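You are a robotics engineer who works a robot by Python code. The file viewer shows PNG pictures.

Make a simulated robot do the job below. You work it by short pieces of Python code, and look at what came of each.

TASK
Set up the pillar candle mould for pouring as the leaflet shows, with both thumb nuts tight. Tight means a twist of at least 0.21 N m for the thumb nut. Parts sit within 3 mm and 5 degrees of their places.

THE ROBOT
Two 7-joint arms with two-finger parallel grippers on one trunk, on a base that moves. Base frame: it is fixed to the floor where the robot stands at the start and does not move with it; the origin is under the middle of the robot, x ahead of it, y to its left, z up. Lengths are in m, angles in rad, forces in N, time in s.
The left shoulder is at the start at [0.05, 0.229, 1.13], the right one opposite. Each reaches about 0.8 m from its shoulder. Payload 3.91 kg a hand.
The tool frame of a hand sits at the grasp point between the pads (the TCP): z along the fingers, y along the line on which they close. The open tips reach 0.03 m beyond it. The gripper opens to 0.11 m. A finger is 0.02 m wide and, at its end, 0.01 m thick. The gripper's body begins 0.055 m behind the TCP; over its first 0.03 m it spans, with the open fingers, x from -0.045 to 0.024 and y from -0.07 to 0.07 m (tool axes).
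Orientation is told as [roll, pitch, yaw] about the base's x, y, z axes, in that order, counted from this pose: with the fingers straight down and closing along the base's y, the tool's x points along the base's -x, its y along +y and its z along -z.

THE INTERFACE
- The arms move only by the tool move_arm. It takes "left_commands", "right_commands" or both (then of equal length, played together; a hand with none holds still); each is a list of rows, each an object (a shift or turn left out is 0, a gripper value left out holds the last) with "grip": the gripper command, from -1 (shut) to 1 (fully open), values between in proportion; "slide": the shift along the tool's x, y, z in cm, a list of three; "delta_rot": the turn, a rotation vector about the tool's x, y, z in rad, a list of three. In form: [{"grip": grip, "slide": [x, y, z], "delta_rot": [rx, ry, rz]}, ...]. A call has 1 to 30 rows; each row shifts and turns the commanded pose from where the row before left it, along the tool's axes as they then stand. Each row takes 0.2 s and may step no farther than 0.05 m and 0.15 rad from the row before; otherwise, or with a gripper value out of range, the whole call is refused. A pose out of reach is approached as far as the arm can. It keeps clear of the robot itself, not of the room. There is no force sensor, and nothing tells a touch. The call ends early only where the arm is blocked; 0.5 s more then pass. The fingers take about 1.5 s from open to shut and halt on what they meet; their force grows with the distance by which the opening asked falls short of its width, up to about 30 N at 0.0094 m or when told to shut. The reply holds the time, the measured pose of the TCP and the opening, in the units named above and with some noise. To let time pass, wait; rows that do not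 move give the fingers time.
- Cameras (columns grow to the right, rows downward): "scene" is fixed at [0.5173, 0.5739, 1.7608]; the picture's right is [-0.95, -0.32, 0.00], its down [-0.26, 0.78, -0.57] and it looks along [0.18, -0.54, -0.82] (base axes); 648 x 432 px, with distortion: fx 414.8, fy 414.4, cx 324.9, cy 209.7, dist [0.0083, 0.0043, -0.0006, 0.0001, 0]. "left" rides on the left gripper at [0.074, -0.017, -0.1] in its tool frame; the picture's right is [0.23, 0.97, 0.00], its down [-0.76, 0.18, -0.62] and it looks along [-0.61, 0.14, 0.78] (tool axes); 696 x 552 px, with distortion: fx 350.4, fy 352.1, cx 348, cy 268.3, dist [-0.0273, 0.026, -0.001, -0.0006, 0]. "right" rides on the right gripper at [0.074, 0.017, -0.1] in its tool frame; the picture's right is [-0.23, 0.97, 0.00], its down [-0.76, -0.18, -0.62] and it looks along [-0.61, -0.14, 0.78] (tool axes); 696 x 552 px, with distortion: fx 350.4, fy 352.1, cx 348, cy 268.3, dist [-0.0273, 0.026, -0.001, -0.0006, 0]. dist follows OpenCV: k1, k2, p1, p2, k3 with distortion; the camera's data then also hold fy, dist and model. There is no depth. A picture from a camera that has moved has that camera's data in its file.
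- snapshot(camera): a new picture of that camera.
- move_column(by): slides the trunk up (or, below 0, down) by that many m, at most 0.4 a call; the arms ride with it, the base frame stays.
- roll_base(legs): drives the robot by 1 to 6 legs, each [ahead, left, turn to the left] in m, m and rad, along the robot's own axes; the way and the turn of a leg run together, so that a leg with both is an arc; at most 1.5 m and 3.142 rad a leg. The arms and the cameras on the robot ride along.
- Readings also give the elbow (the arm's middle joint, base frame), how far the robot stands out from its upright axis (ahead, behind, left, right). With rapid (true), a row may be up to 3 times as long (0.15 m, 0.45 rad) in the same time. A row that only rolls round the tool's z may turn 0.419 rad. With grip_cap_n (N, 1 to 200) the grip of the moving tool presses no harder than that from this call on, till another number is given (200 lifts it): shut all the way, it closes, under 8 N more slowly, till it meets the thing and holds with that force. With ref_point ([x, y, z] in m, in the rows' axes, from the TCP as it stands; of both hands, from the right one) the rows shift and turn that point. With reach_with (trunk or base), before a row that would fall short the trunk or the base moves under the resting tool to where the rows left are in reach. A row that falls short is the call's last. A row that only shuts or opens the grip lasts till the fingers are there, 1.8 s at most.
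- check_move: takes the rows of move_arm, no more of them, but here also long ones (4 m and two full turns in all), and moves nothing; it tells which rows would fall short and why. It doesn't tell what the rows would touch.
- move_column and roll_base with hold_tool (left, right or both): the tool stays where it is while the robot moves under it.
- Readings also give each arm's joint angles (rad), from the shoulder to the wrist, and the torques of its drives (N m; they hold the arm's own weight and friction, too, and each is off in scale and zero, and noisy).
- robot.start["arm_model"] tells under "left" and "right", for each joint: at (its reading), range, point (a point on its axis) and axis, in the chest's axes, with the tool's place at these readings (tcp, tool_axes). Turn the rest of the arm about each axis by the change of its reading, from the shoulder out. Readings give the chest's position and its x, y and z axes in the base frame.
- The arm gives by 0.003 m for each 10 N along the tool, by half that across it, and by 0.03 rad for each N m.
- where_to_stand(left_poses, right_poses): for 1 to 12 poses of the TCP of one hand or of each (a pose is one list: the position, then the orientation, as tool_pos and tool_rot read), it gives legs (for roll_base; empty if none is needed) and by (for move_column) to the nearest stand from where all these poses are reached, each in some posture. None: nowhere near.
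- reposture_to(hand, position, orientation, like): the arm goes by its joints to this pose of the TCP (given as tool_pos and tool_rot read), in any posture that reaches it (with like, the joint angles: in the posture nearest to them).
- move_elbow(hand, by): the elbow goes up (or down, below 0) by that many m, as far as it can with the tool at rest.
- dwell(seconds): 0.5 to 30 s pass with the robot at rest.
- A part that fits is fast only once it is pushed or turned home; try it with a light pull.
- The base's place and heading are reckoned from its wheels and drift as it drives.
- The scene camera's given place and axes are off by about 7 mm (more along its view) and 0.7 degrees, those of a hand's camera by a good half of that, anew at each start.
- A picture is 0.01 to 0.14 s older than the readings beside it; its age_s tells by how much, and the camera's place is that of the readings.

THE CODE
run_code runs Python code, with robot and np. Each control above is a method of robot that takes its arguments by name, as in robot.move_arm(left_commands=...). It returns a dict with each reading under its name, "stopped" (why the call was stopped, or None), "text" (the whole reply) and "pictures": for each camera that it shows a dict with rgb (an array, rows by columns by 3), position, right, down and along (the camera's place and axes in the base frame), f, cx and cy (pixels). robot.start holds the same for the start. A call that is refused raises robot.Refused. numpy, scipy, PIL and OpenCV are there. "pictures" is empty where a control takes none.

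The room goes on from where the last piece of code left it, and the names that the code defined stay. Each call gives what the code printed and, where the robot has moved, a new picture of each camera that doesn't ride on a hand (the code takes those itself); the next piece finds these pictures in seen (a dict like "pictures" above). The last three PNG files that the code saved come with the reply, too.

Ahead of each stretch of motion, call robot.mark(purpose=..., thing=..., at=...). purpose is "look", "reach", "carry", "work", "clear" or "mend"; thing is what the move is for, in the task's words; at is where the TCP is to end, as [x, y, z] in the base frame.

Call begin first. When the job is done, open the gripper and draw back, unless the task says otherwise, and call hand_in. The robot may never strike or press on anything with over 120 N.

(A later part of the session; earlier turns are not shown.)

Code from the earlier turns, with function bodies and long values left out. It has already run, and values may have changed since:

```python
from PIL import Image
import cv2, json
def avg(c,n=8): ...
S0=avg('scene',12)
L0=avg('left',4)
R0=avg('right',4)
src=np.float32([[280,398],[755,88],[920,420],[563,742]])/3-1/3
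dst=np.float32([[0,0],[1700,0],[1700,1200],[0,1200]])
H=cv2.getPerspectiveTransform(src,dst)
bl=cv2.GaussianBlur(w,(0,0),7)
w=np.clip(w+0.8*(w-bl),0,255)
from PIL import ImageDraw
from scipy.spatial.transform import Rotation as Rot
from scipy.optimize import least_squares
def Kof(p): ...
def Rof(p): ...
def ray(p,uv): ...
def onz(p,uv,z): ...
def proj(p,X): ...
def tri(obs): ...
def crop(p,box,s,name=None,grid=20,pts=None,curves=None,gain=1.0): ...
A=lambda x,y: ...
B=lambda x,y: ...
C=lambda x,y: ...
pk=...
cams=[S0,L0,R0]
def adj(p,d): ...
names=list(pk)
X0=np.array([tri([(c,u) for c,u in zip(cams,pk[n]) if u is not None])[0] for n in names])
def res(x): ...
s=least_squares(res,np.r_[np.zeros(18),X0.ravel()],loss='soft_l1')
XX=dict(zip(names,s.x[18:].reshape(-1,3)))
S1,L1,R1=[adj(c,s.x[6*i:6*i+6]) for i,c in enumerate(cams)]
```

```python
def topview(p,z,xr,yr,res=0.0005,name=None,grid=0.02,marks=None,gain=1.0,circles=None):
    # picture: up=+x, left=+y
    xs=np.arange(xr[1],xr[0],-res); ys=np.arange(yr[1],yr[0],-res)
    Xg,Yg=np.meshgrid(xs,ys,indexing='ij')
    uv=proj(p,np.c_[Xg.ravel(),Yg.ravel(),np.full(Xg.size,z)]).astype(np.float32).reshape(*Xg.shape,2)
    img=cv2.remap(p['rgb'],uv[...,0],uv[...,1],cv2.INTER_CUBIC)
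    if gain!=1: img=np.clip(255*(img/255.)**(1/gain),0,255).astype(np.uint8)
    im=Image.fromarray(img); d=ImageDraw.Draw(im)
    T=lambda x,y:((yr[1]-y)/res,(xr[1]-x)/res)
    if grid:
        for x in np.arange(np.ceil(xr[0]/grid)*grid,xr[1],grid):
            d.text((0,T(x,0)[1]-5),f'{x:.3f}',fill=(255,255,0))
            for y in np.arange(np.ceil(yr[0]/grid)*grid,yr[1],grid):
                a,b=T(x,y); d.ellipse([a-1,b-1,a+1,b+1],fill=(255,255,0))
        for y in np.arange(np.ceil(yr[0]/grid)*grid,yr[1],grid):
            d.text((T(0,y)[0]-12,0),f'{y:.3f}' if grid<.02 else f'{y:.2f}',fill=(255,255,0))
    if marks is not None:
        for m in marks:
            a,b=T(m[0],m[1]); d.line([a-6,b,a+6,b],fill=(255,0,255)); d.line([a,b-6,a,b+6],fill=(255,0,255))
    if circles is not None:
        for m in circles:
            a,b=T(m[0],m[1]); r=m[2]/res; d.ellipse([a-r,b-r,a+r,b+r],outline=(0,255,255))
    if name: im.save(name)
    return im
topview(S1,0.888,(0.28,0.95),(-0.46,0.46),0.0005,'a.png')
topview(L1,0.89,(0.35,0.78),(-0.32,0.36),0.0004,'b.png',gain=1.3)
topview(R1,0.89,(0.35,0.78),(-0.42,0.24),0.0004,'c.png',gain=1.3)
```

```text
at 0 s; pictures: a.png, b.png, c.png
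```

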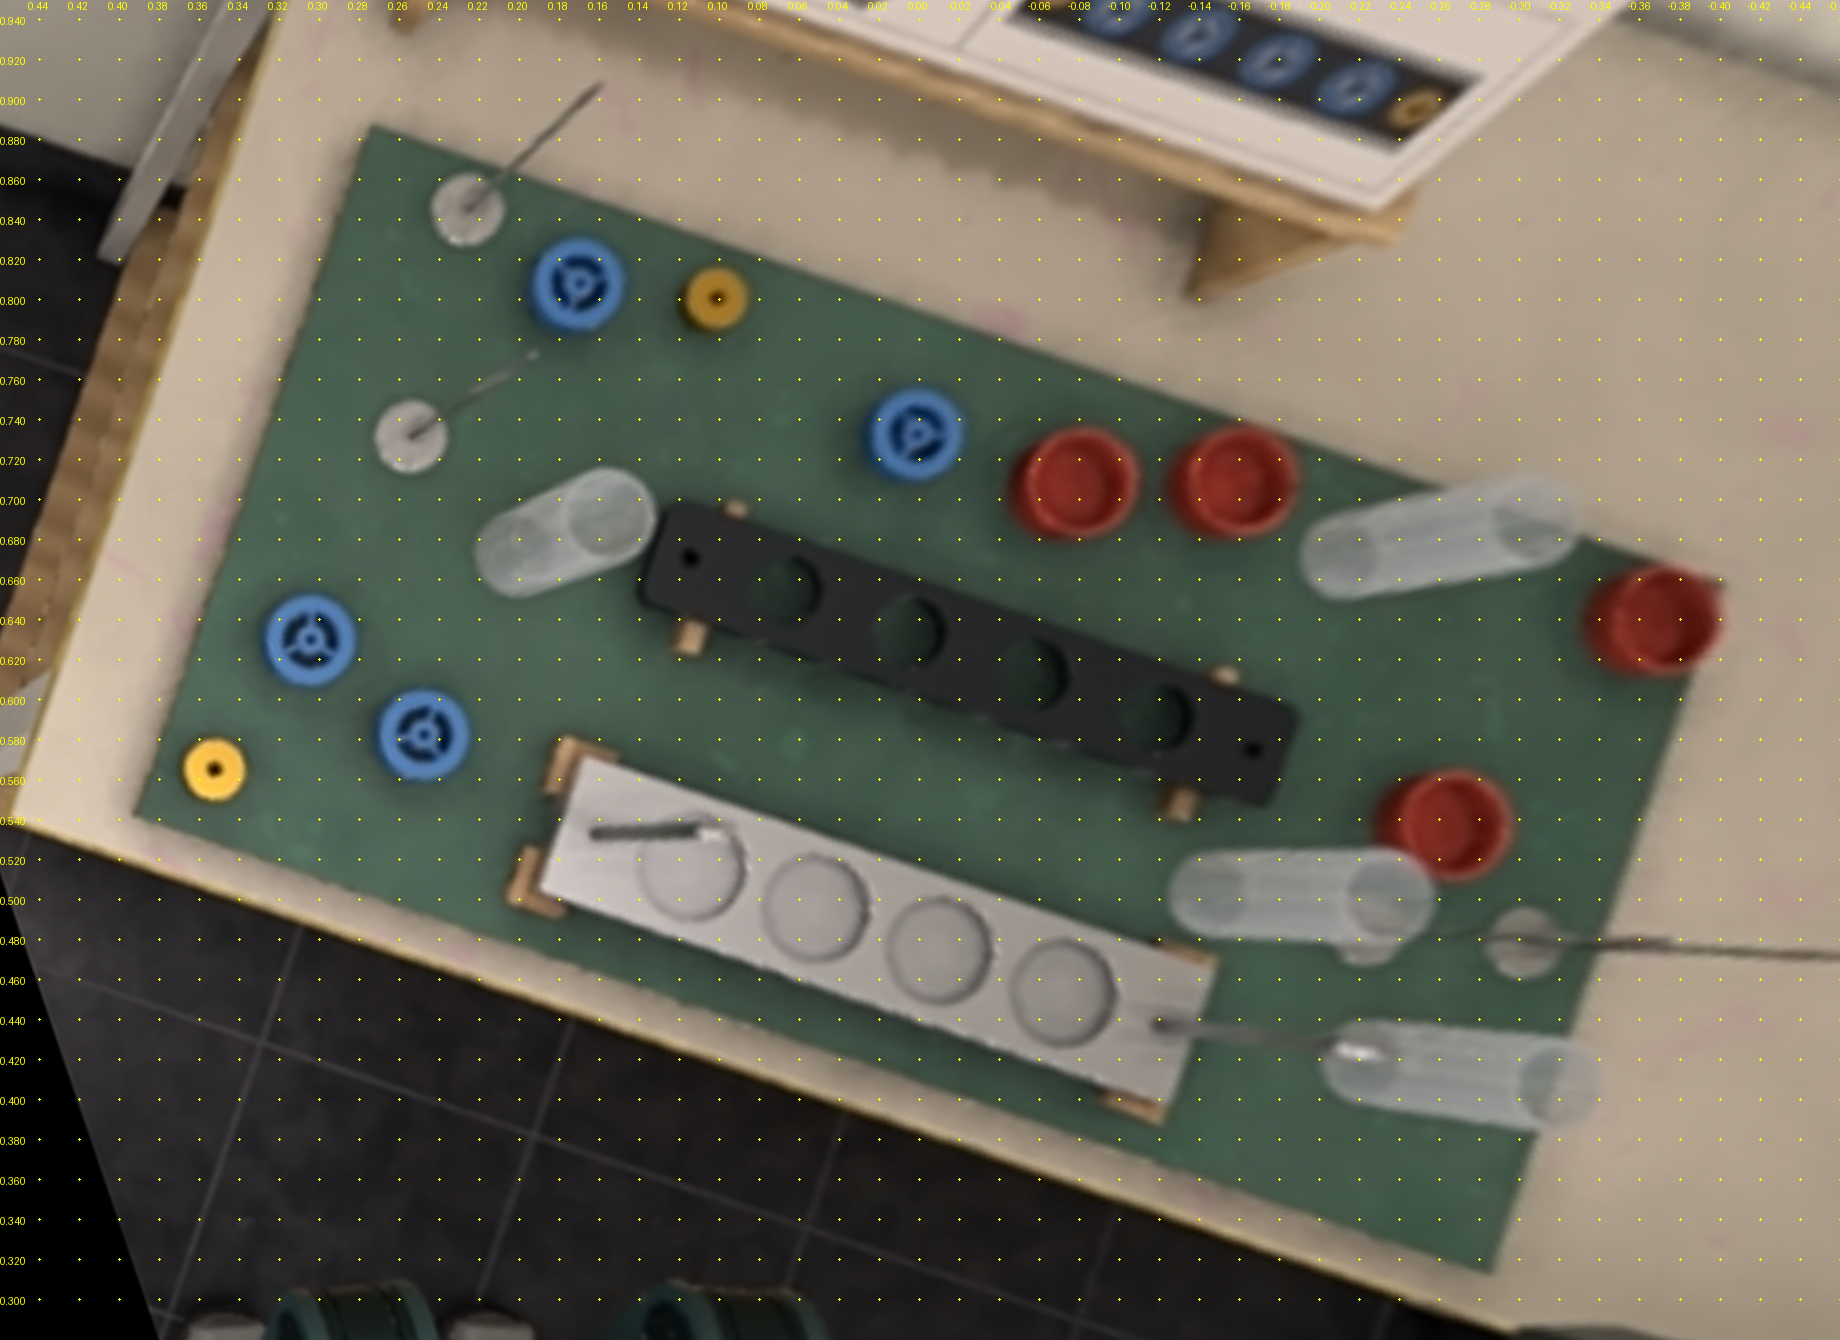

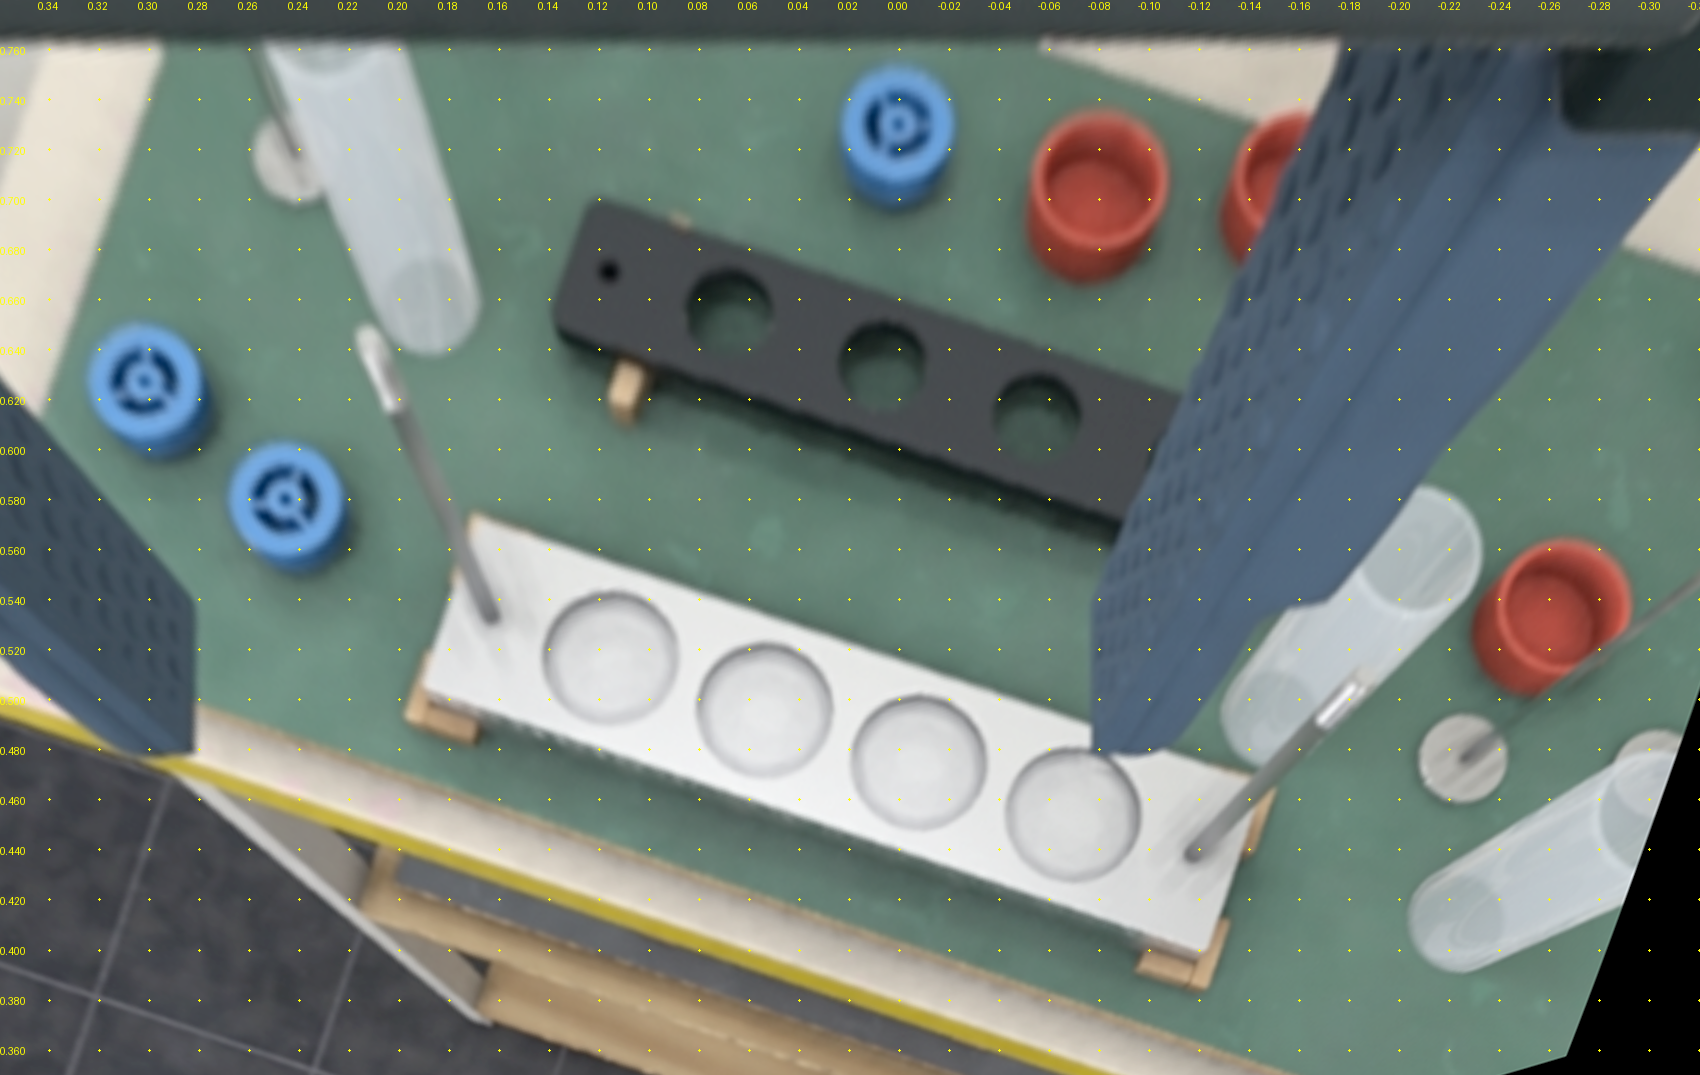

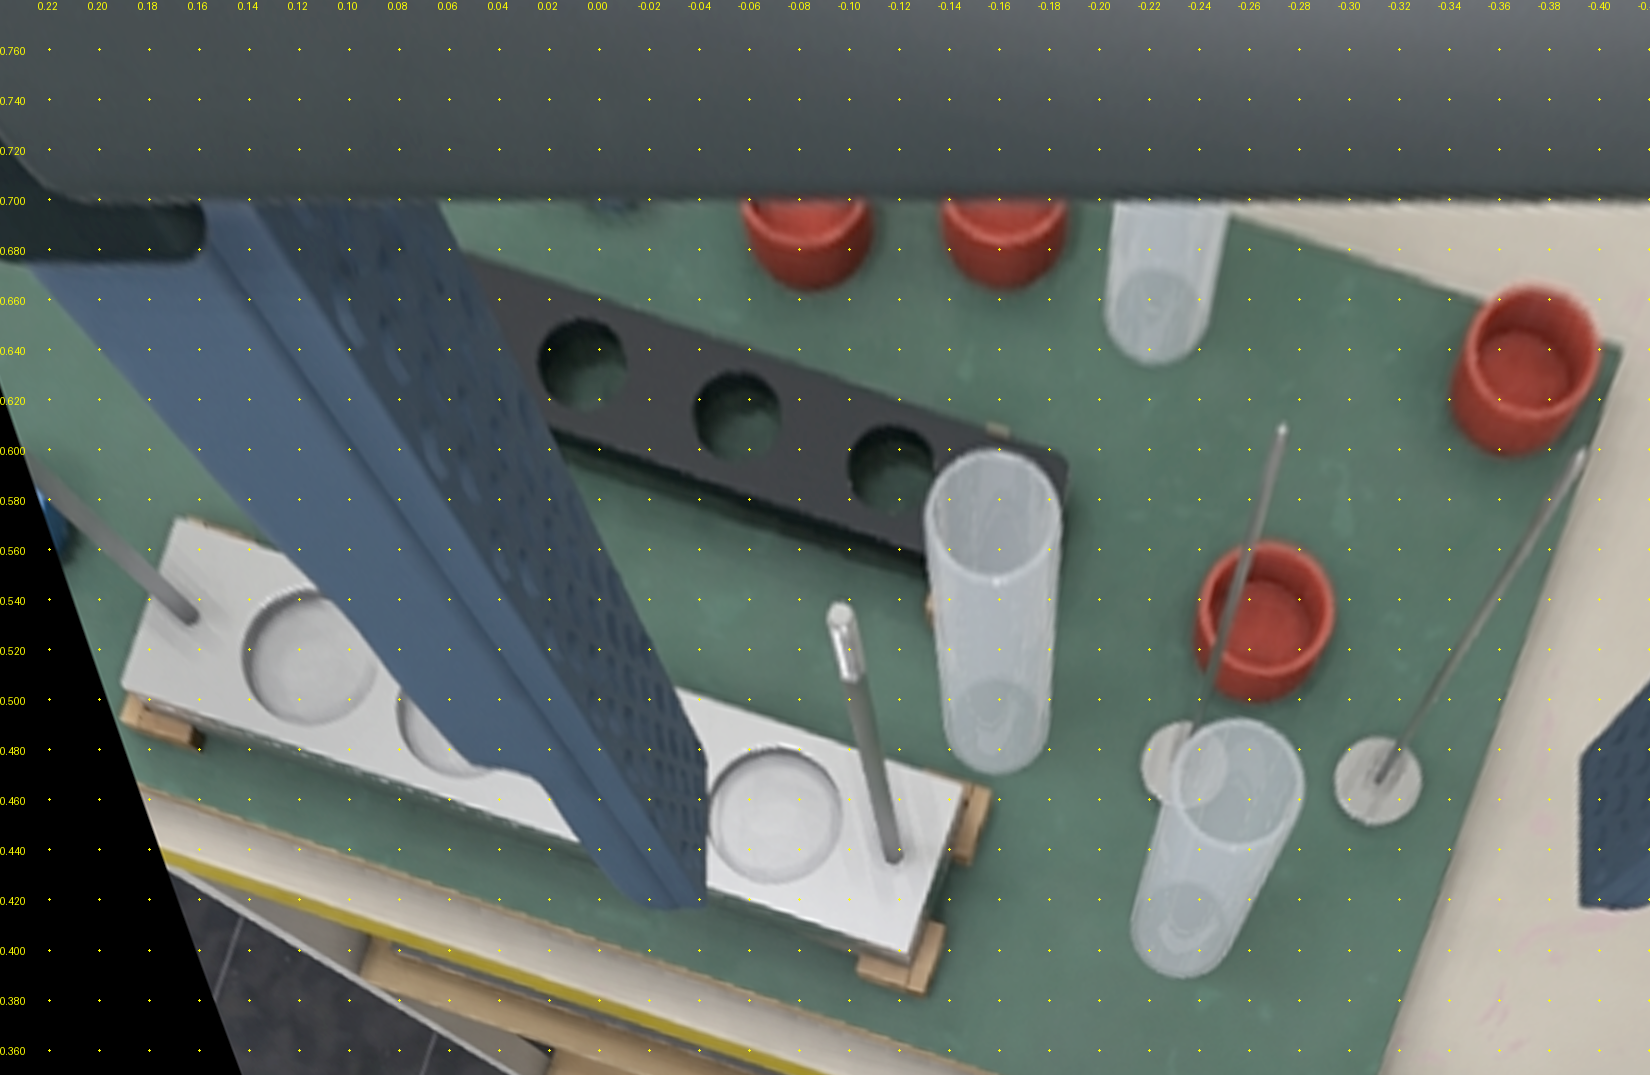

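```python
crop(S0,(100,150,648,432),3.3,'a.png',gain=1.8)
crop(L0,(100,0,696,330),3,'b.png',gain=1.6)
crop(R0,(0,0,696,200),2.7,'c.png',gain=1.6)
for yaw in (1.243,):
    print(robot.where_to_stand(left_poses=[[0.85,0.24,1.0,0,0,yaw],[0.80,0.10,0.905,0,0,yaw],[0.565,0.353,0.905,0,0,yaw],[0.516,0.116,1.15,0,0,yaw]],
      right_poses=[[0.64,-0.374,0.905,0,0,-1.9],[0.709,-0.08,0.905,0,0,-1.9],[0.419,-0.236,0.97,0,0,-1.9],[0.453,-0.07,1.15,0,0,-1.9]]))
```

```text
{'stopped': None, 'text': 'legs: None\nby: None', 'legs': None, 'by': None, 'pictures': {}}
at 0 s; pictures: scene, a.png, b.png, c.png
```

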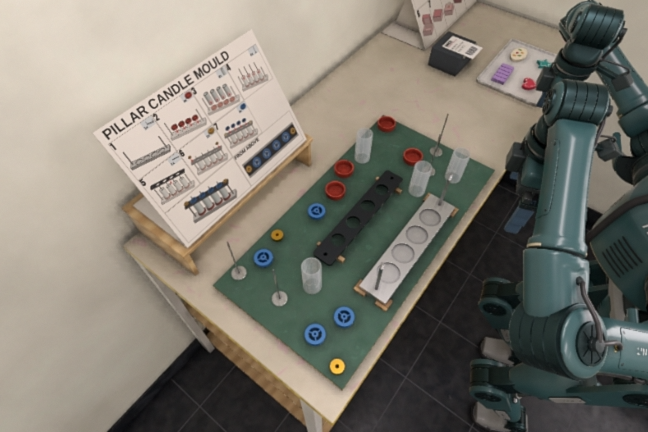

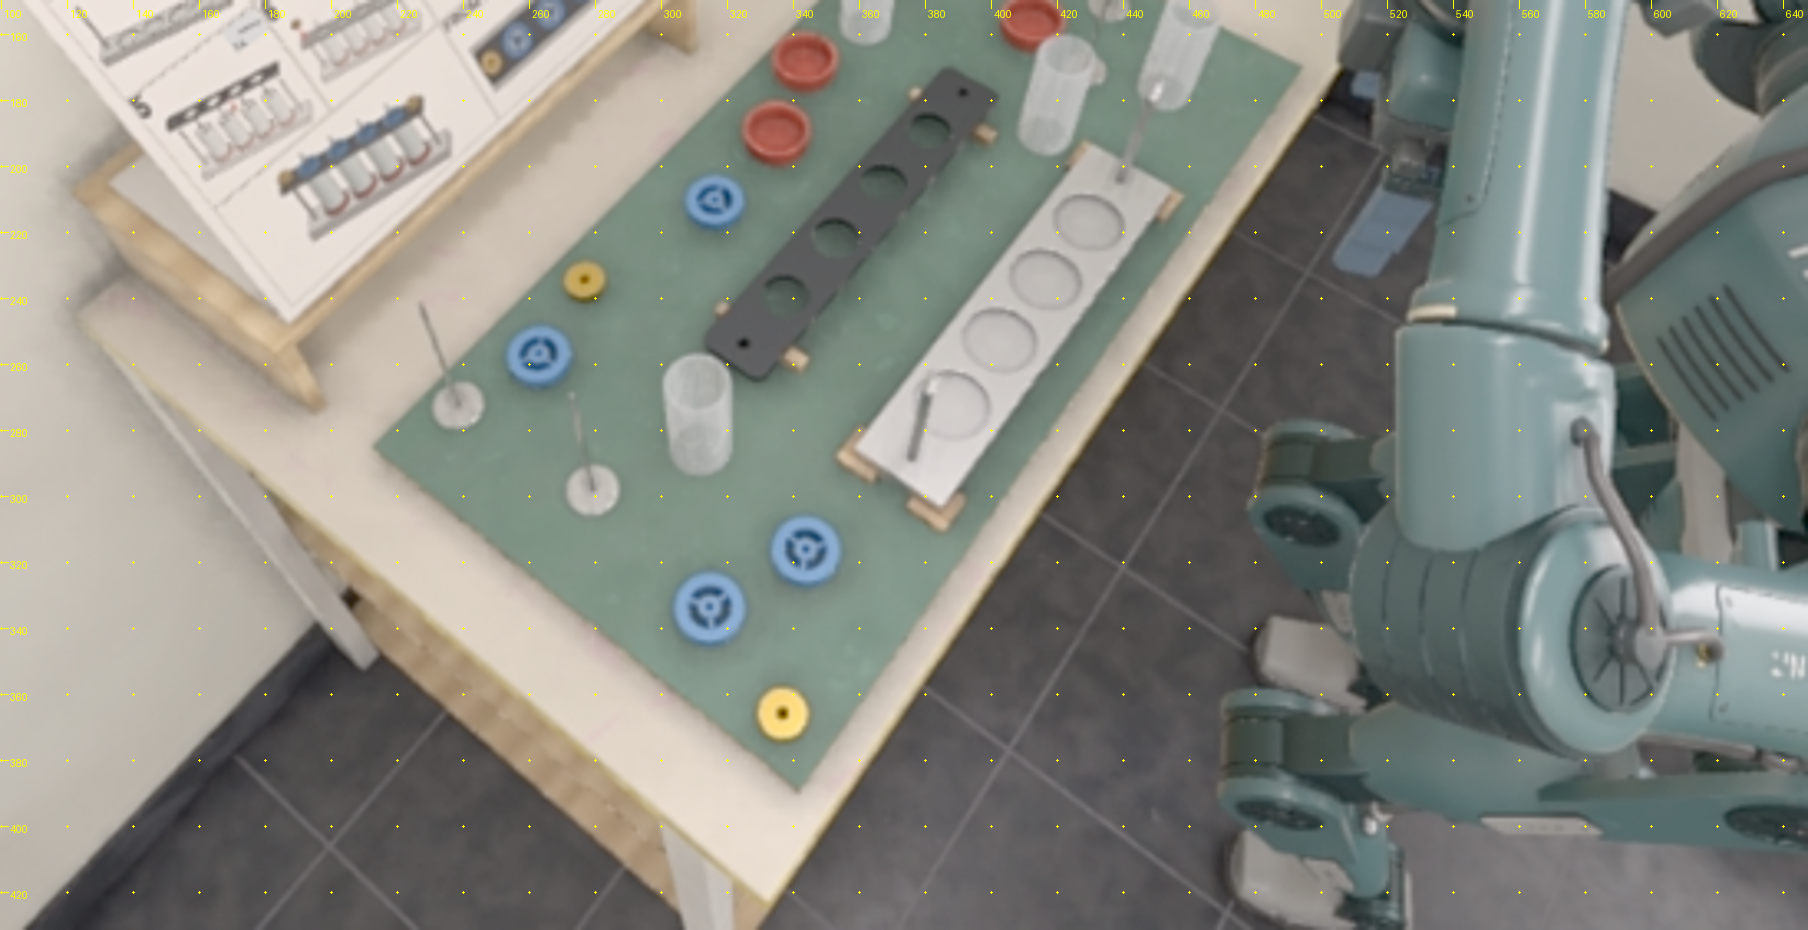

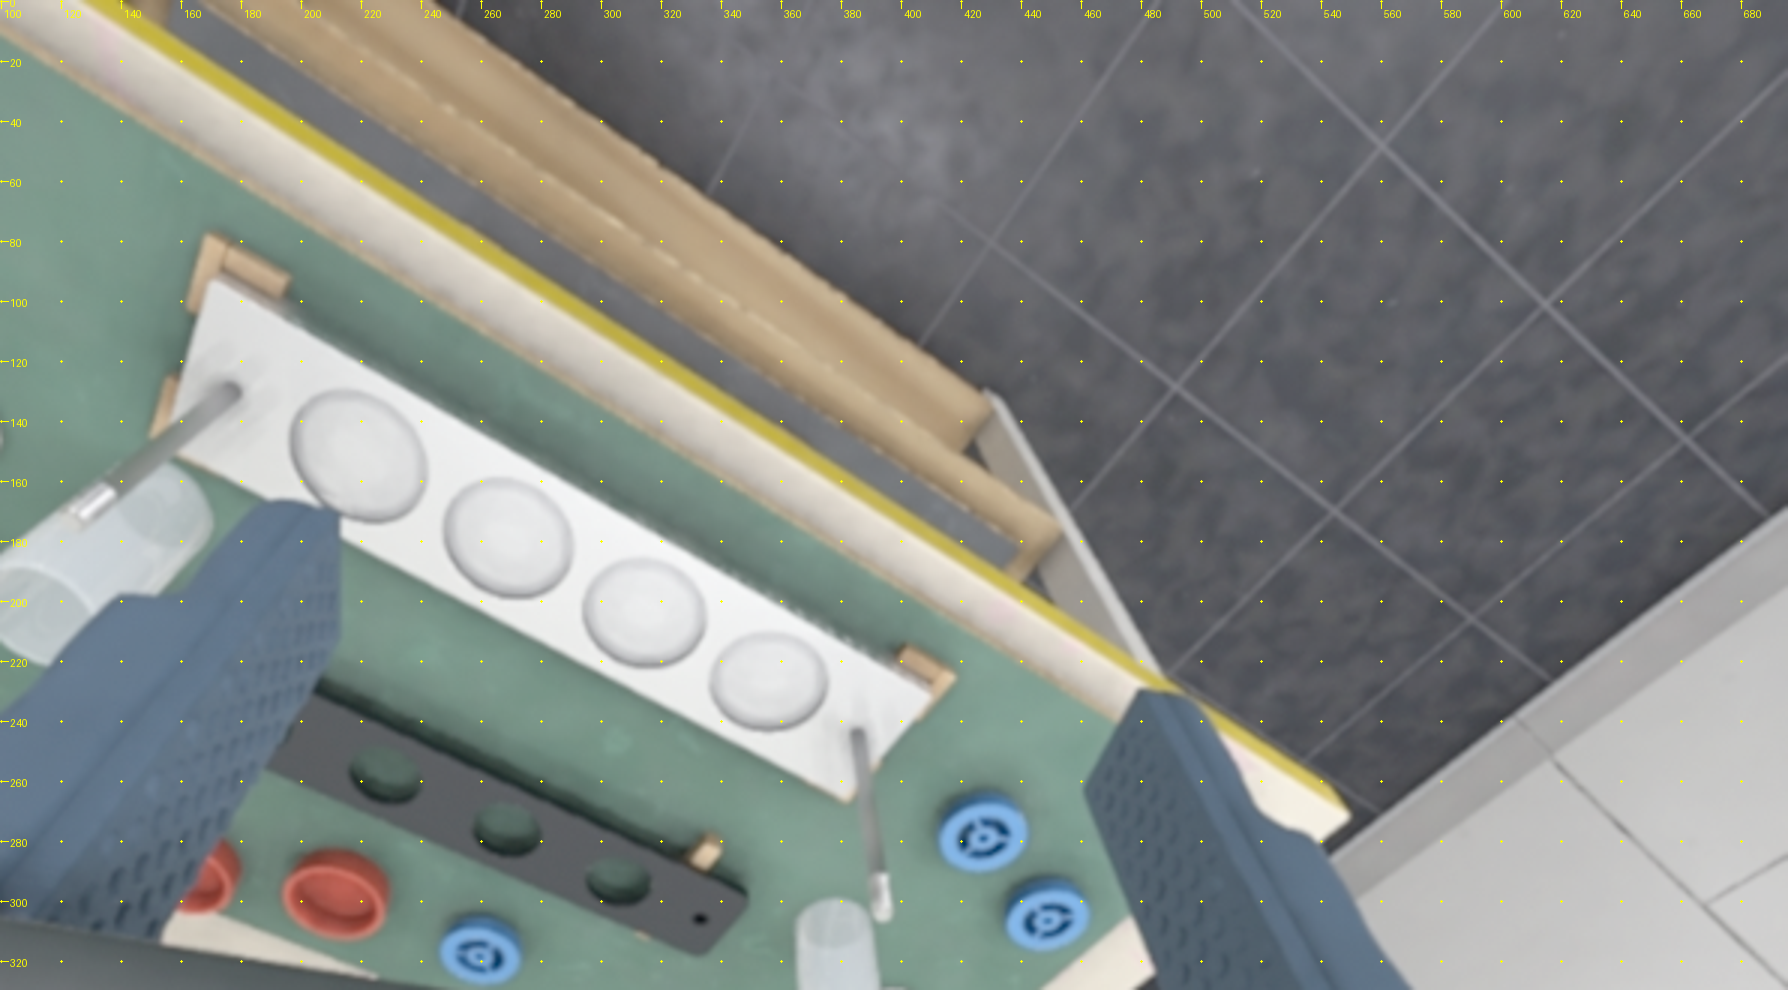

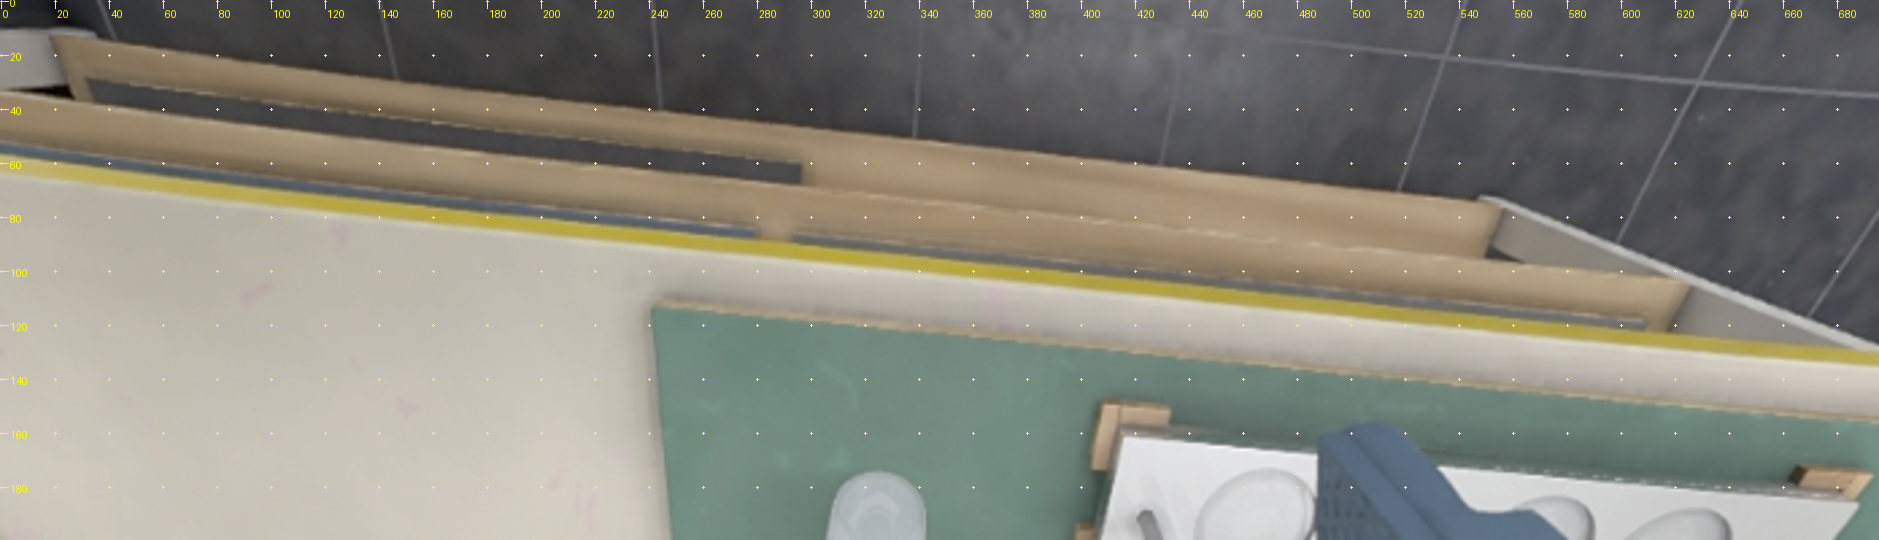

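```python
u_=XX['sLb']-XX['sRb']; u_[2]=0; u_/=np.linalg.norm(u_); n_=np.array([u_[1],-u_[0],0]); print(u_,n_,np.arctan2(n_[1],n_[0]))
for nm,a,b in [('foot',(428,129),(547,72)),('shelf1',(430,136),(556,75)),('shelf2',(453,176),(625,103))]:
    X,r=tri([(L1,np.array(a)),(R1,np.array(b))]); print(nm,X,r,X@n_,X@u_)
X=onz(L1,(428,129),0); print(X,X@n_,X@u_)
X=onz(R1,(35,12),0); print(X,X@n_,X@u_)
X=onz(S1,(333,424),0.865); print('table corner',X,X@n_,X@u_)
for nm,uv in [('wheelR front',(480,348)),('wheelL front',(473,415)),('hipR',(479,300)),('hipL',(470,385)),('hipLc',(486,396)),('hipRc',(494,308))]:
    print(nm,[onz(S1,uv,z) for z in (0.07,0.2,0.3,0.4)])
AM=robot.start['arm_model']
def fk(side,q,full=False):
    m=AM[side]; R=np.eye(3); t=np.zeros(3); pts=[]
    for i in range(7):
        p=np.array(m['point'][i]); a=np.array(m['axis'][i]); a=a/np.linalg.norm(a)
        pts.append(R@p+t)
        Ri=Rot.from_rotvec(a*(q[i]-m['at'][i])).as_matrix()
        t=t+R@(p-Ri@p); R=R@Ri
    P_=R@np.array(m['tcp'])+t; M=R@np.array(m['tool_axes']).T
    return (P_,M,pts) if full else (P_,M)
R0m=np.diag([-1.,1,-1])
def rpy2R(r): return Rot.from_euler('xyz',r).as_matrix()@R0m
def R2rpy(R): return Rot.from_matrix(R@R0m.T).as_euler('xyz')
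rs=[robot.snapshot(camera='left') for i in range(6)]
print(rs[0].keys())
for r in rs: print(r.get('left_tool_pos'),r.get('left_tool_rot'),r['pictures']['left']['position'],r['pictures']['left']['along'],r.get('robot x, y, heading'),r.get('t'))
print(rs[0]['text'])
```

```text
[0.3219 0.9468 0.    ] [ 0.9468 -0.3219  0.    ] -0.32772824672659145
foot [0.5787 0.4061 0.0311] [array([-0.1,  0.2]), array([ 0. , -0.2])] 0.41715096117088024 0.5707563351417996
shelf1 [0.579  0.4032 0.0965] [array([ 0.5, -0.9]), array([-0.2,  1.2])] 0.41836849173428525 0.5681157913596261
shelf2 [0.5767 0.4026 0.4294] [array([ 0.4, -0.7]), array([-0.3,  1. ])] 0.4163917782240345 0.5667746829040051
[0.5856 0.415  0.    ] 0.42087192868267087 0.5813795423816228
[ 0.0851 -1.0649  0.    ] 0.42337749149543863 -0.9808084853674321
table corner [0.5405 0.4529 0.865 ] 0.3659700156460772 0.6027573119897799
wheelR front [array([ 0.0818, -0.106 ,  0.07  ]), array([ 0.1155, -0.0537,  0.2   ]), array([ 0.1414, -0.0136,  0.3   ]), array([0.1673, 0.0266, 0.4   ])]
wheelL front [array([0.0783, 0.1511, 0.07  ]), array([0.1123, 0.1836, 0.2   ]), array([0.1384, 0.2086, 0.3   ]), array([0.1645, 0.2335, 0.4   ])]
hipR [array([ 0.1096, -0.3132,  0.07  ]), array([ 0.1411, -0.2451,  0.2   ]), array([ 0.1654, -0.1926,  0.3   ]), array([ 0.1897, -0.1402,  0.4   ])]
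hipL [array([0.102 , 0.0493, 0.07  ]), array([0.1342, 0.0896, 0.2   ]), array([0.1589, 0.1206, 0.3   ]), array([0.1836, 0.1515, 0.4   ])]
hipLc [array([0.0398, 0.0693, 0.07  ]), array([0.0768, 0.1081, 0.2   ]), array([0.1052, 0.1379, 0.3   ]), array([0.1336, 0.1677, 0.4   ])]
hipRc [array([ 0.0448, -0.2971,  0.07  ]), array([ 0.0813, -0.2302,  0.2   ]), array([ 0.1094, -0.1787,  0.3   ]), array([ 0.1375, -0.1272,  0.4   ])]
dict_keys(['stopped', 'text', 'taken', 'pictures'])
None None [0.2736 0.0488 1.3013] [ 0.6073  0.1405 -0.7819] None None
None None [0.2736 0.0488 1.3013] [ 0.6073  0.1405 -0.7819] None None
None None [0.2736 0.0488 1.3013] [ 0.6073  0.1405 -0.7819] None None
None None [0.2736 0.0488 1.3013] [ 0.6073  0.1405 -0.7819] None None
None None [0.2736 0.0488 1.3013] [ 0.6073  0.1405 -0.7819] None None
None None [0.2736 0.0488 1.3013] [ 0.6073  0.1405 -0.7819] None None
taken
at 0 s; pictures: none, as the robot has not moved
```

```python
H0=np.arctan2(n_[1],n_[0])
def NU(n,u,z): return n*n_+u*u_+np.array([0,0,z])
def toNU(X): return np.array([np.dot(X,n_),np.dot(X,u_),X[2]])
def ori(yaw,tilt=0.):
    # yaw relative to the table normal; tilt>0 leans the wrist to the camera side (+x tool)
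    return Rot.from_euler('z',H0+yaw).as_matrix()@R0m@Rot.from_euler('y',-tilt).as_matrix()
print(ori(-H0,0.3)[:,2])
def pose6(p,R): return [float(v) for v in np.r_[p,R2rpy(R)]]
tests={
 'Lfar':dict(left_poses=[pose6(NU(.737,.481,1.0),ori(.3)),pose6(NU(.726,.353,.905),ori(.3)),pose6(NU(.737,.481,1.14),ori(.3))]),
 'Lall':dict(left_poses=[pose6(NU(.737,.481,1.0),ori(.3)),pose6(NU(.726,.353,.905),ori(.3)),pose6(NU(.421,.516,.905),ori(.3)),pose6(NU(.452,.275,1.15),ori(1.57)),pose6(NU(.452,.03,1.05),ori(1.57))]),
 'Rall':dict(right_poses=[pose6(NU(.727,-.148,.905),ori(-.8)),pose6(NU(.723,.076,.905),ori(-.3)),pose6(NU(.473,-.089,.97),ori(-1.57)),pose6(NU(.452,.08,1.15),ori(-1.57))]),
}
for k,v in tests.items(): print(k,robot.where_to_stand(**v)['text'])
for nm,uv in [('chest',(587,237)),('chest',(600,290)),('pelvis',(608,290))]:
    print(nm,[onz(S1,uv,z) for z in (0.8,0.9,1.0,1.1)])
print('wall',toNU(onz(L1,(545,287),0)),toNU(onz(L1,(690,175),0)))
def ik(side,p,R,q0,w=0.02):
    lo,hi=np.array(AM[side]['range']).T
    def f(q):
        P_,M=fk(side,q); return np.r_[(P_-p)*10,Rot.from_matrix(M@R.T).as_rotvec()*2,w*(q-q0)]
    s=least_squares(f,np.clip(q0,lo+.03,hi-.03),bounds=(lo+.02,hi-.02))
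    return s.x,np.linalg.norm(s.fun[:3])/10,np.linalg.norm(s.fun[3:6])/2
Rb=Rot.from_euler('z',H0).as_matrix()
for nb,zc in [(0.15,1.13),(0.15,1.22)]:
  ch=NU(nb,0.178,zc); print(nb,zc)
  for side,lst in [('left',[(.723,.076,.905,0,.2),(.737,.481,1.0,.6,0),(.737,.481,1.14,.6,0),(.726,.353,.905,.6,0),(.421,.516,.905,.6,0),(.452,.275,1.15,1.57,0),(.452,.275,.92,1.57,.2),(.452,.03,1.05,1.57,0),(.452,.327,1.03,1.57,0)]),
                 ('right',[(.727,-.148,.905,-.8,.2),(.595,-.08,.905,-2.9,.2),(.712,.003,.97,-1.57,0),(.473,-.089,.97,-1.57,0),(.452,.08,1.15,-1.57,0),(.452,.08,.92,-1.57,.2),(.452,.03,1.03,-1.57,0)])]:
    for n,u,z,yw,tl in lst:
        q0=np.array([1.0,.7,-.9,1.6,-.9,1.3,AM[side]['at'][6]+abs(yw)-.5])
        q,ep,er=ik(side,Rb.T@(NU(n,u,z)-ch),Rb.T@ori(yw,tl),q0)
        print(side,(n,u,z,yw,tl),q.round(2),round(ep,4),round(er,3))
```

```text
[ 0.2955  0.     -0.9553]
Lfar legs: [[0.15, 0.15, 0.0], [0.0, 0.0, -1.047]]
by: 0.1
Lall legs: [[0.15, 0.15, 0.0], [0.0, 0.0, -1.047]]
by: 0.0
Rall legs: [[0.075, 0.0, 0.0], [0.0, 0.0, 0.524]]
by: -0.1
chest [array([ 0.0324, -0.2081,  0.8   ]), array([ 0.0832, -0.1268,  0.9   ]), array([ 0.1339, -0.0455,  1.    ]), array([0.1846, 0.0358, 1.1   ])]
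chest [array([ 0.0057, -0.0545,  0.8   ]), array([0.0592, 0.0108, 0.9   ]), array([0.1127, 0.0761, 1.    ]), array([0.1662, 0.1414, 1.1   ])]
pelvis [array([-0.013 , -0.0609,  0.8   ]), array([0.0424, 0.0051, 0.9   ]), array([0.0979, 0.0711, 1.    ]), array([0.1533, 0.137 , 1.1   ])]
wall [0.692  1.5699 0.    ] [0.0088 1.5612 0.    ]
0.15 1.13
left (0.723, 0.076, 0.905, 0, 0.2) [ 1.51 -0.26 -1.63  0.68 -1.74  1.39 -2.18] 0.0001 0.0
left (0.737, 0.481, 1.0, 0.6, 0) [ 1.58  0.65 -1.37  1.07 -1.67  1.76 -2.13] 0.0 0.0
left (0.737, 0.481, 1.14, 0.6, 0) [ 1.86  0.52 -1.4   0.8  -1.61  1.97 -2.24] 0.0001 0.0
left (0.726, 0.353, 0.905, 0.6, 0) [ 1.43  0.47 -1.44  1.17 -1.71  1.58 -1.85] 0.0 0.0
left (0.421, 0.516, 0.905, 0.6, 0) [ 0.87  1.64 -1.04  2.43 -1.67  1.42 -1.73] 0.0 0.0
left (0.452, 0.275, 1.15, 1.57, 0) [ 1.85  0.53 -1.1   2.04 -1.05  1.97  0.11] 0.0 0.0
left (0.452, 0.275, 0.92, 1.57, 0.2) [ 1.34  0.49 -1.44  2.23 -1.69  1.91  0.15] 0.0 0.0
left (0.452, 0.03, 1.05, 1.57, 0) [ 1.78 -0.21 -1.39  1.54 -1.37  1.71  0.2 ] 0.0 0.0
left (0.452, 0.327, 1.03, 1.57, 0) [ 1.48  0.77 -1.11  2.32 -1.34  1.91  0.01] 0.0 0.0
right (0.727, -0.148, 0.905, -0.8, 0.2) [ 1.38  0.78 -1.39  1.32 -1.91  1.54 -1.81] 0.0 0.0
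right (0.595, -0.08, 0.905, -2.9, 0.2) [ 1.27  0.86 -1.28  1.69 -1.65  1.82  0.58] 0.0 0.0
right (0.712, 0.003, 0.97, -1.57, 0) [ 1.52  0.51 -1.39  1.27 -1.66  1.71 -0.82] 0.0 0.0
right (0.473, -0.089, 0.97, -1.57, 0) [ 1.13  1.21 -0.97  2.33 -1.55  1.81 -0.5 ] 0.0 0.0
right (0.452, 0.08, 1.15, -1.57, 0) [ 1.85  0.53 -1.11  2.04 -1.04  1.97  0.1 ] 0.0 0.0
right (0.452, 0.08, 0.92, -1.57, 0.2) [ 1.34  0.49 -1.44  2.23 -1.69  1.91  0.15] 0.0 0.0
right (0.452, 0.03, 1.03, -1.57, 0) [ 1.48  0.76 -1.11  2.32 -1.34  1.9   0.01] 0.0 0.0
0.15 1.22
left (0.723, 0.076, 0.905, 0, 0.2) [ 1.35 -0.34 -1.7   0.5  -1.78  1.23 -2.24] 0.0001 0.0
left (0.737, 0.481, 1.0, 0.6, 0) [ 1.43  0.66 -1.4   1.09 -1.71  1.59 -2.13] 0.0 0.0
left (0.737, 0.481, 1.14, 0.6, 0) [ 1.67  0.62 -1.36  1.01 -1.64  1.84 -2.15] 0.0 0.0
left (0.726, 0.353, 0.905, 0.6, 0) [ 1.3   0.43 -1.5   1.08 -1.77  1.42 -1.88] 0.0 0.0
left (0.421, 0.516, 0.905, 0.6, 0) [ 0.69  1.54 -1.2   2.33 -1.96  1.23 -1.68] 0.0 0.0
left (0.452, 0.275, 1.15, 1.57, 0) [ 1.62  0.57 -1.17  2.21 -1.27  1.88  0.13] 0.0 0.0
left (0.452, 0.275, 0.92, 1.57, 0.2) [ 1.13  0.5  -1.56  2.15 -1.99  1.82  0.07] 0.0 0.0
left (0.452, 0.03, 1.05, 1.57, 0) [ 1.57 -0.2  -1.5   1.6  -1.57  1.64  0.23] 0.0 0.0
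left (0.452, 0.327, 1.03, 1.57, 0) [ 1.23  0.8  -1.21  2.38 -1.66  1.81 -0.05] 0.0 0.0
right (0.727, -0.148, 0.905, -0.8, 0.2) [ 1.25  0.73 -1.45  1.23 -1.96  1.35 -1.81] 0.0 0.0
right (0.595, -0.08, 0.905, -2.9, 0.2) [ 1.14  0.83 -1.37  1.61 -1.76  1.63  0.53] 0.0 0.0
right (0.712, 0.003, 0.97, -1.57, 0) [ 1.38  0.5  -1.44  1.25 -1.74  1.55 -0.84] 0.0 0.0
right (0.473, -0.089, 0.97, -1.57, 0) [ 0.93  1.23 -1.1   2.31 -1.82  1.6  -0.54] 0.0 0.0
right (0.452, 0.08, 1.15, -1.57, 0) [ 1.63  0.58 -1.17  2.22 -1.26  1.88  0.13] 0.0 0.0
right (0.452, 0.08, 0.92, -1.57, 0.2) [ 1.13  0.5  -1.55  2.16 -1.99  1.82  0.07] 0.0 0.0
right (0.452, 0.03, 1.03, -1.57, 0) [ 1.23  0.8  -1.21  2.38 -1.66  1.82 -0.05] 0.0 0.0
at 0 s; pictures: scene
```

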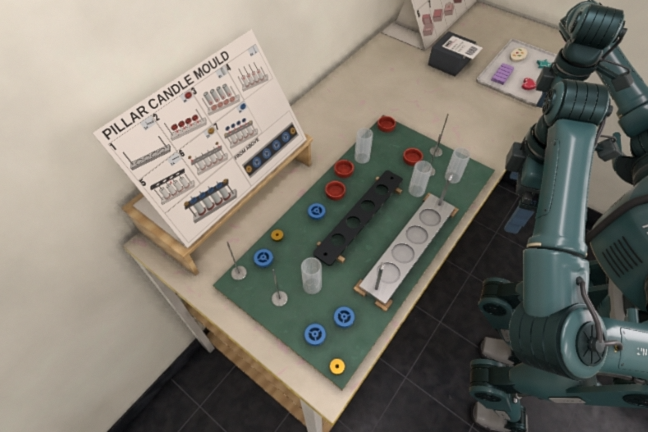

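```python
tgt=NU(0.145,0.170,0); th=H0
Vm=np.array([[np.sin(th),-(1-np.cos(th))],[1-np.cos(th),np.sin(th)]])/th
leg=np.linalg.solve(Vm,tgt[:2]); print(tgt,leg)
robot.mark(purpose='reach',thing='red caps (stand square to the mould base)',at=[0.55,0.07,1.27])
r=robot.move_column(by=0.07); print(r['text'])
r=robot.roll_base(legs=[[float(leg[0]),float(leg[1]),float(th)]]); print(r['text'])
last=r
La=avg('left',3); Ra=avg('right',3)
Image.fromarray(La['rgb']).save('l.png'); Image.fromarray(Ra['rgb']).save('r.png')
```

```text
[0.192  0.1143 0.    ] [0.1716 0.1447]
t: 1.4
left_tool_pos: [0.3477, 0.0648, 1.2708]
left_tool_rot: [0.0, 0.0, 0.002]
left_finger_gap: 0.1099
left_joint angles: [2.019, 0.412, -1.236, 1.728, -1.042, 1.974, -1.642]
left_joint torques: [12.15, 0.08, 5.45, -2.01, 0.22, -0.01, -0.05]
left_elbow: [0.3147, 0.3366, 1.3339]
right_tool_pos: [0.3028, -0.1824, 1.2494]
right_tool_rot: [-0.001, 0.002, 0.0]
right_finger_gap: 0.1101
right_joint angles: [1.997, 0.824, -1.18, 2.054, -0.93, 2.009, -1.703]
right_joint torques: [8.23, -2.48, 5.31, -4.01, 0.1, 0.07, -0.03]
right_elbow: [0.2487, -0.443, 1.299]
trunk travel left (down, up): [-0.42, 0.083]
robot x, y, heading: [0.0019, -0.0033, -0.006]
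stands out: [0.392, 0.295, 0.4, 0.511]
chest position: [0.0004, -0.0003, 1.201]
chest axes: [[1.0, 0.0, -0.0003], [0.0, 1.0, 0.0], [0.0003, 0.0, 1.0]]
t: 7.6
left_tool_pos: [0.5131, 0.065, 1.2702]
left_tool_rot: [0.0, 0.0, -0.284]
left_finger_gap: 0.1099
left_joint angles: [2.021, 0.41, -1.234, 1.726, -1.04, 1.974, -1.642]
left_joint torques: [11.81, 0.55, 5.22, -1.74, 0.13, -0.13, 0.0]
left_elbow: [0.5536, 0.3358, 1.3346]
right_tool_pos: [0.4001, -0.1596, 1.2496]
right_tool_rot: [0.0, 0.0, -0.285]
right_finger_gap: 0.1101
right_joint angles: [1.998, 0.824, -1.18, 2.053, -0.93, 2.011, -1.703]
right_joint torques: [7.75, -1.95, 4.89, -3.68, -0.02, -0.04, -0.01]
right_elbow: [0.2783, -0.3931, 1.3018]
trunk travel left (down, up): [-0.421, 0.082]
robot x, y, heading: [0.1599, 0.1, -0.283]
stands out: [0.392, 0.295, 0.4, 0.511]
chest position: [0.1619, 0.1, 1.202]
chest axes: [[0.9598, -0.2807, 0.0], [0.2807, 0.9598, 0.0], [0.0, 0.0, 1.0]]
stopped in leg 1: the robot was blocked (the scanner: something stands in the base's way); the commanded pose is now the measured one
at 8 s; pictures: scene, l.png, r.png
```

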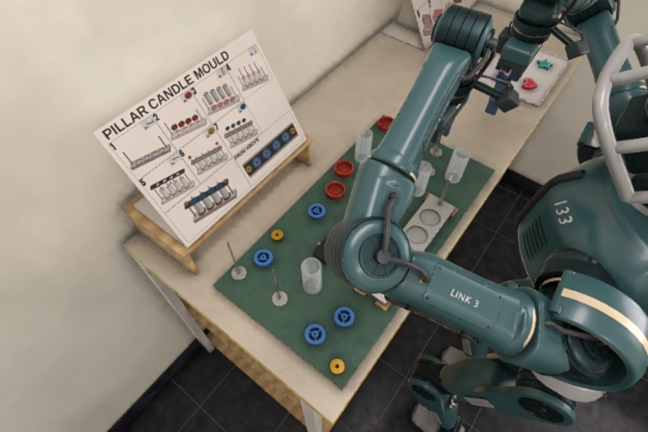

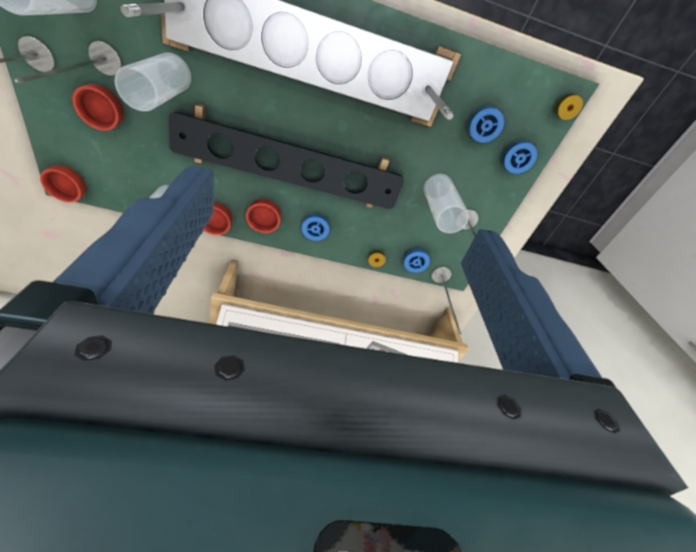

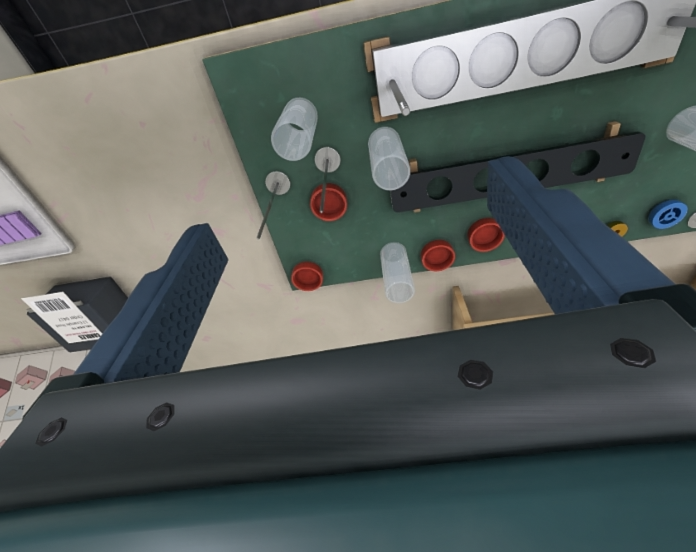

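```python
def toolpose(r,s): return np.array(r[s+'_tool_pos']),rpy2R(r[s+'_tool_rot'])
for s,p,rr in [('left',L0,robot.start),('right',R0,robot.start),('left',La,last),('right',Ra,last)]:
    P_,R_=toolpose(rr,s); print(s,R_.T@(p['position']-P_),(R_.T@Rof(p)).T.ravel())
print(last['left_tool_rot'],last['left_tool_pos'])
ims=[]
for s,p,rr in [('left',La,last),('right',Ra,last)]:
    P_,R_=toolpose(rr,s)
    pts=[P_+R_@np.array([x,y,z]) for x in(-.01,.01) for y in (-.065,-.055,.055,.065) for z in (0.03,0)]
    uv=proj(p,pts)
    crop(p,(40,140,680,400),3,s+'.png',pts=uv,gain=1.7)
```

```text
left [ 0.0733 -0.0162 -0.0999] [ 0.2246  0.9744  0.001  -0.7618  0.1762 -0.6234 -0.6076  0.1393  0.7819]
right [ 0.0733  0.0167 -0.0998] [-0.2263  0.9741 -0.0001 -0.763  -0.1773 -0.6216 -0.6055 -0.1406  0.7834]
left [ 0.074  -0.0174 -0.1011] [ 0.2268  0.9739  0.0021 -0.7612  0.1786 -0.6234 -0.6075  0.1398  0.7819]
right [ 0.0739  0.0175 -0.0991] [-0.2271  0.9739  0.0013 -0.7623 -0.177  -0.6226 -0.6061 -0.1424  0.7826]
[0.0, 0.0, -0.284] [0.5131, 0.065, 1.2702]
at 8 s; pictures: left.png, right.png
```

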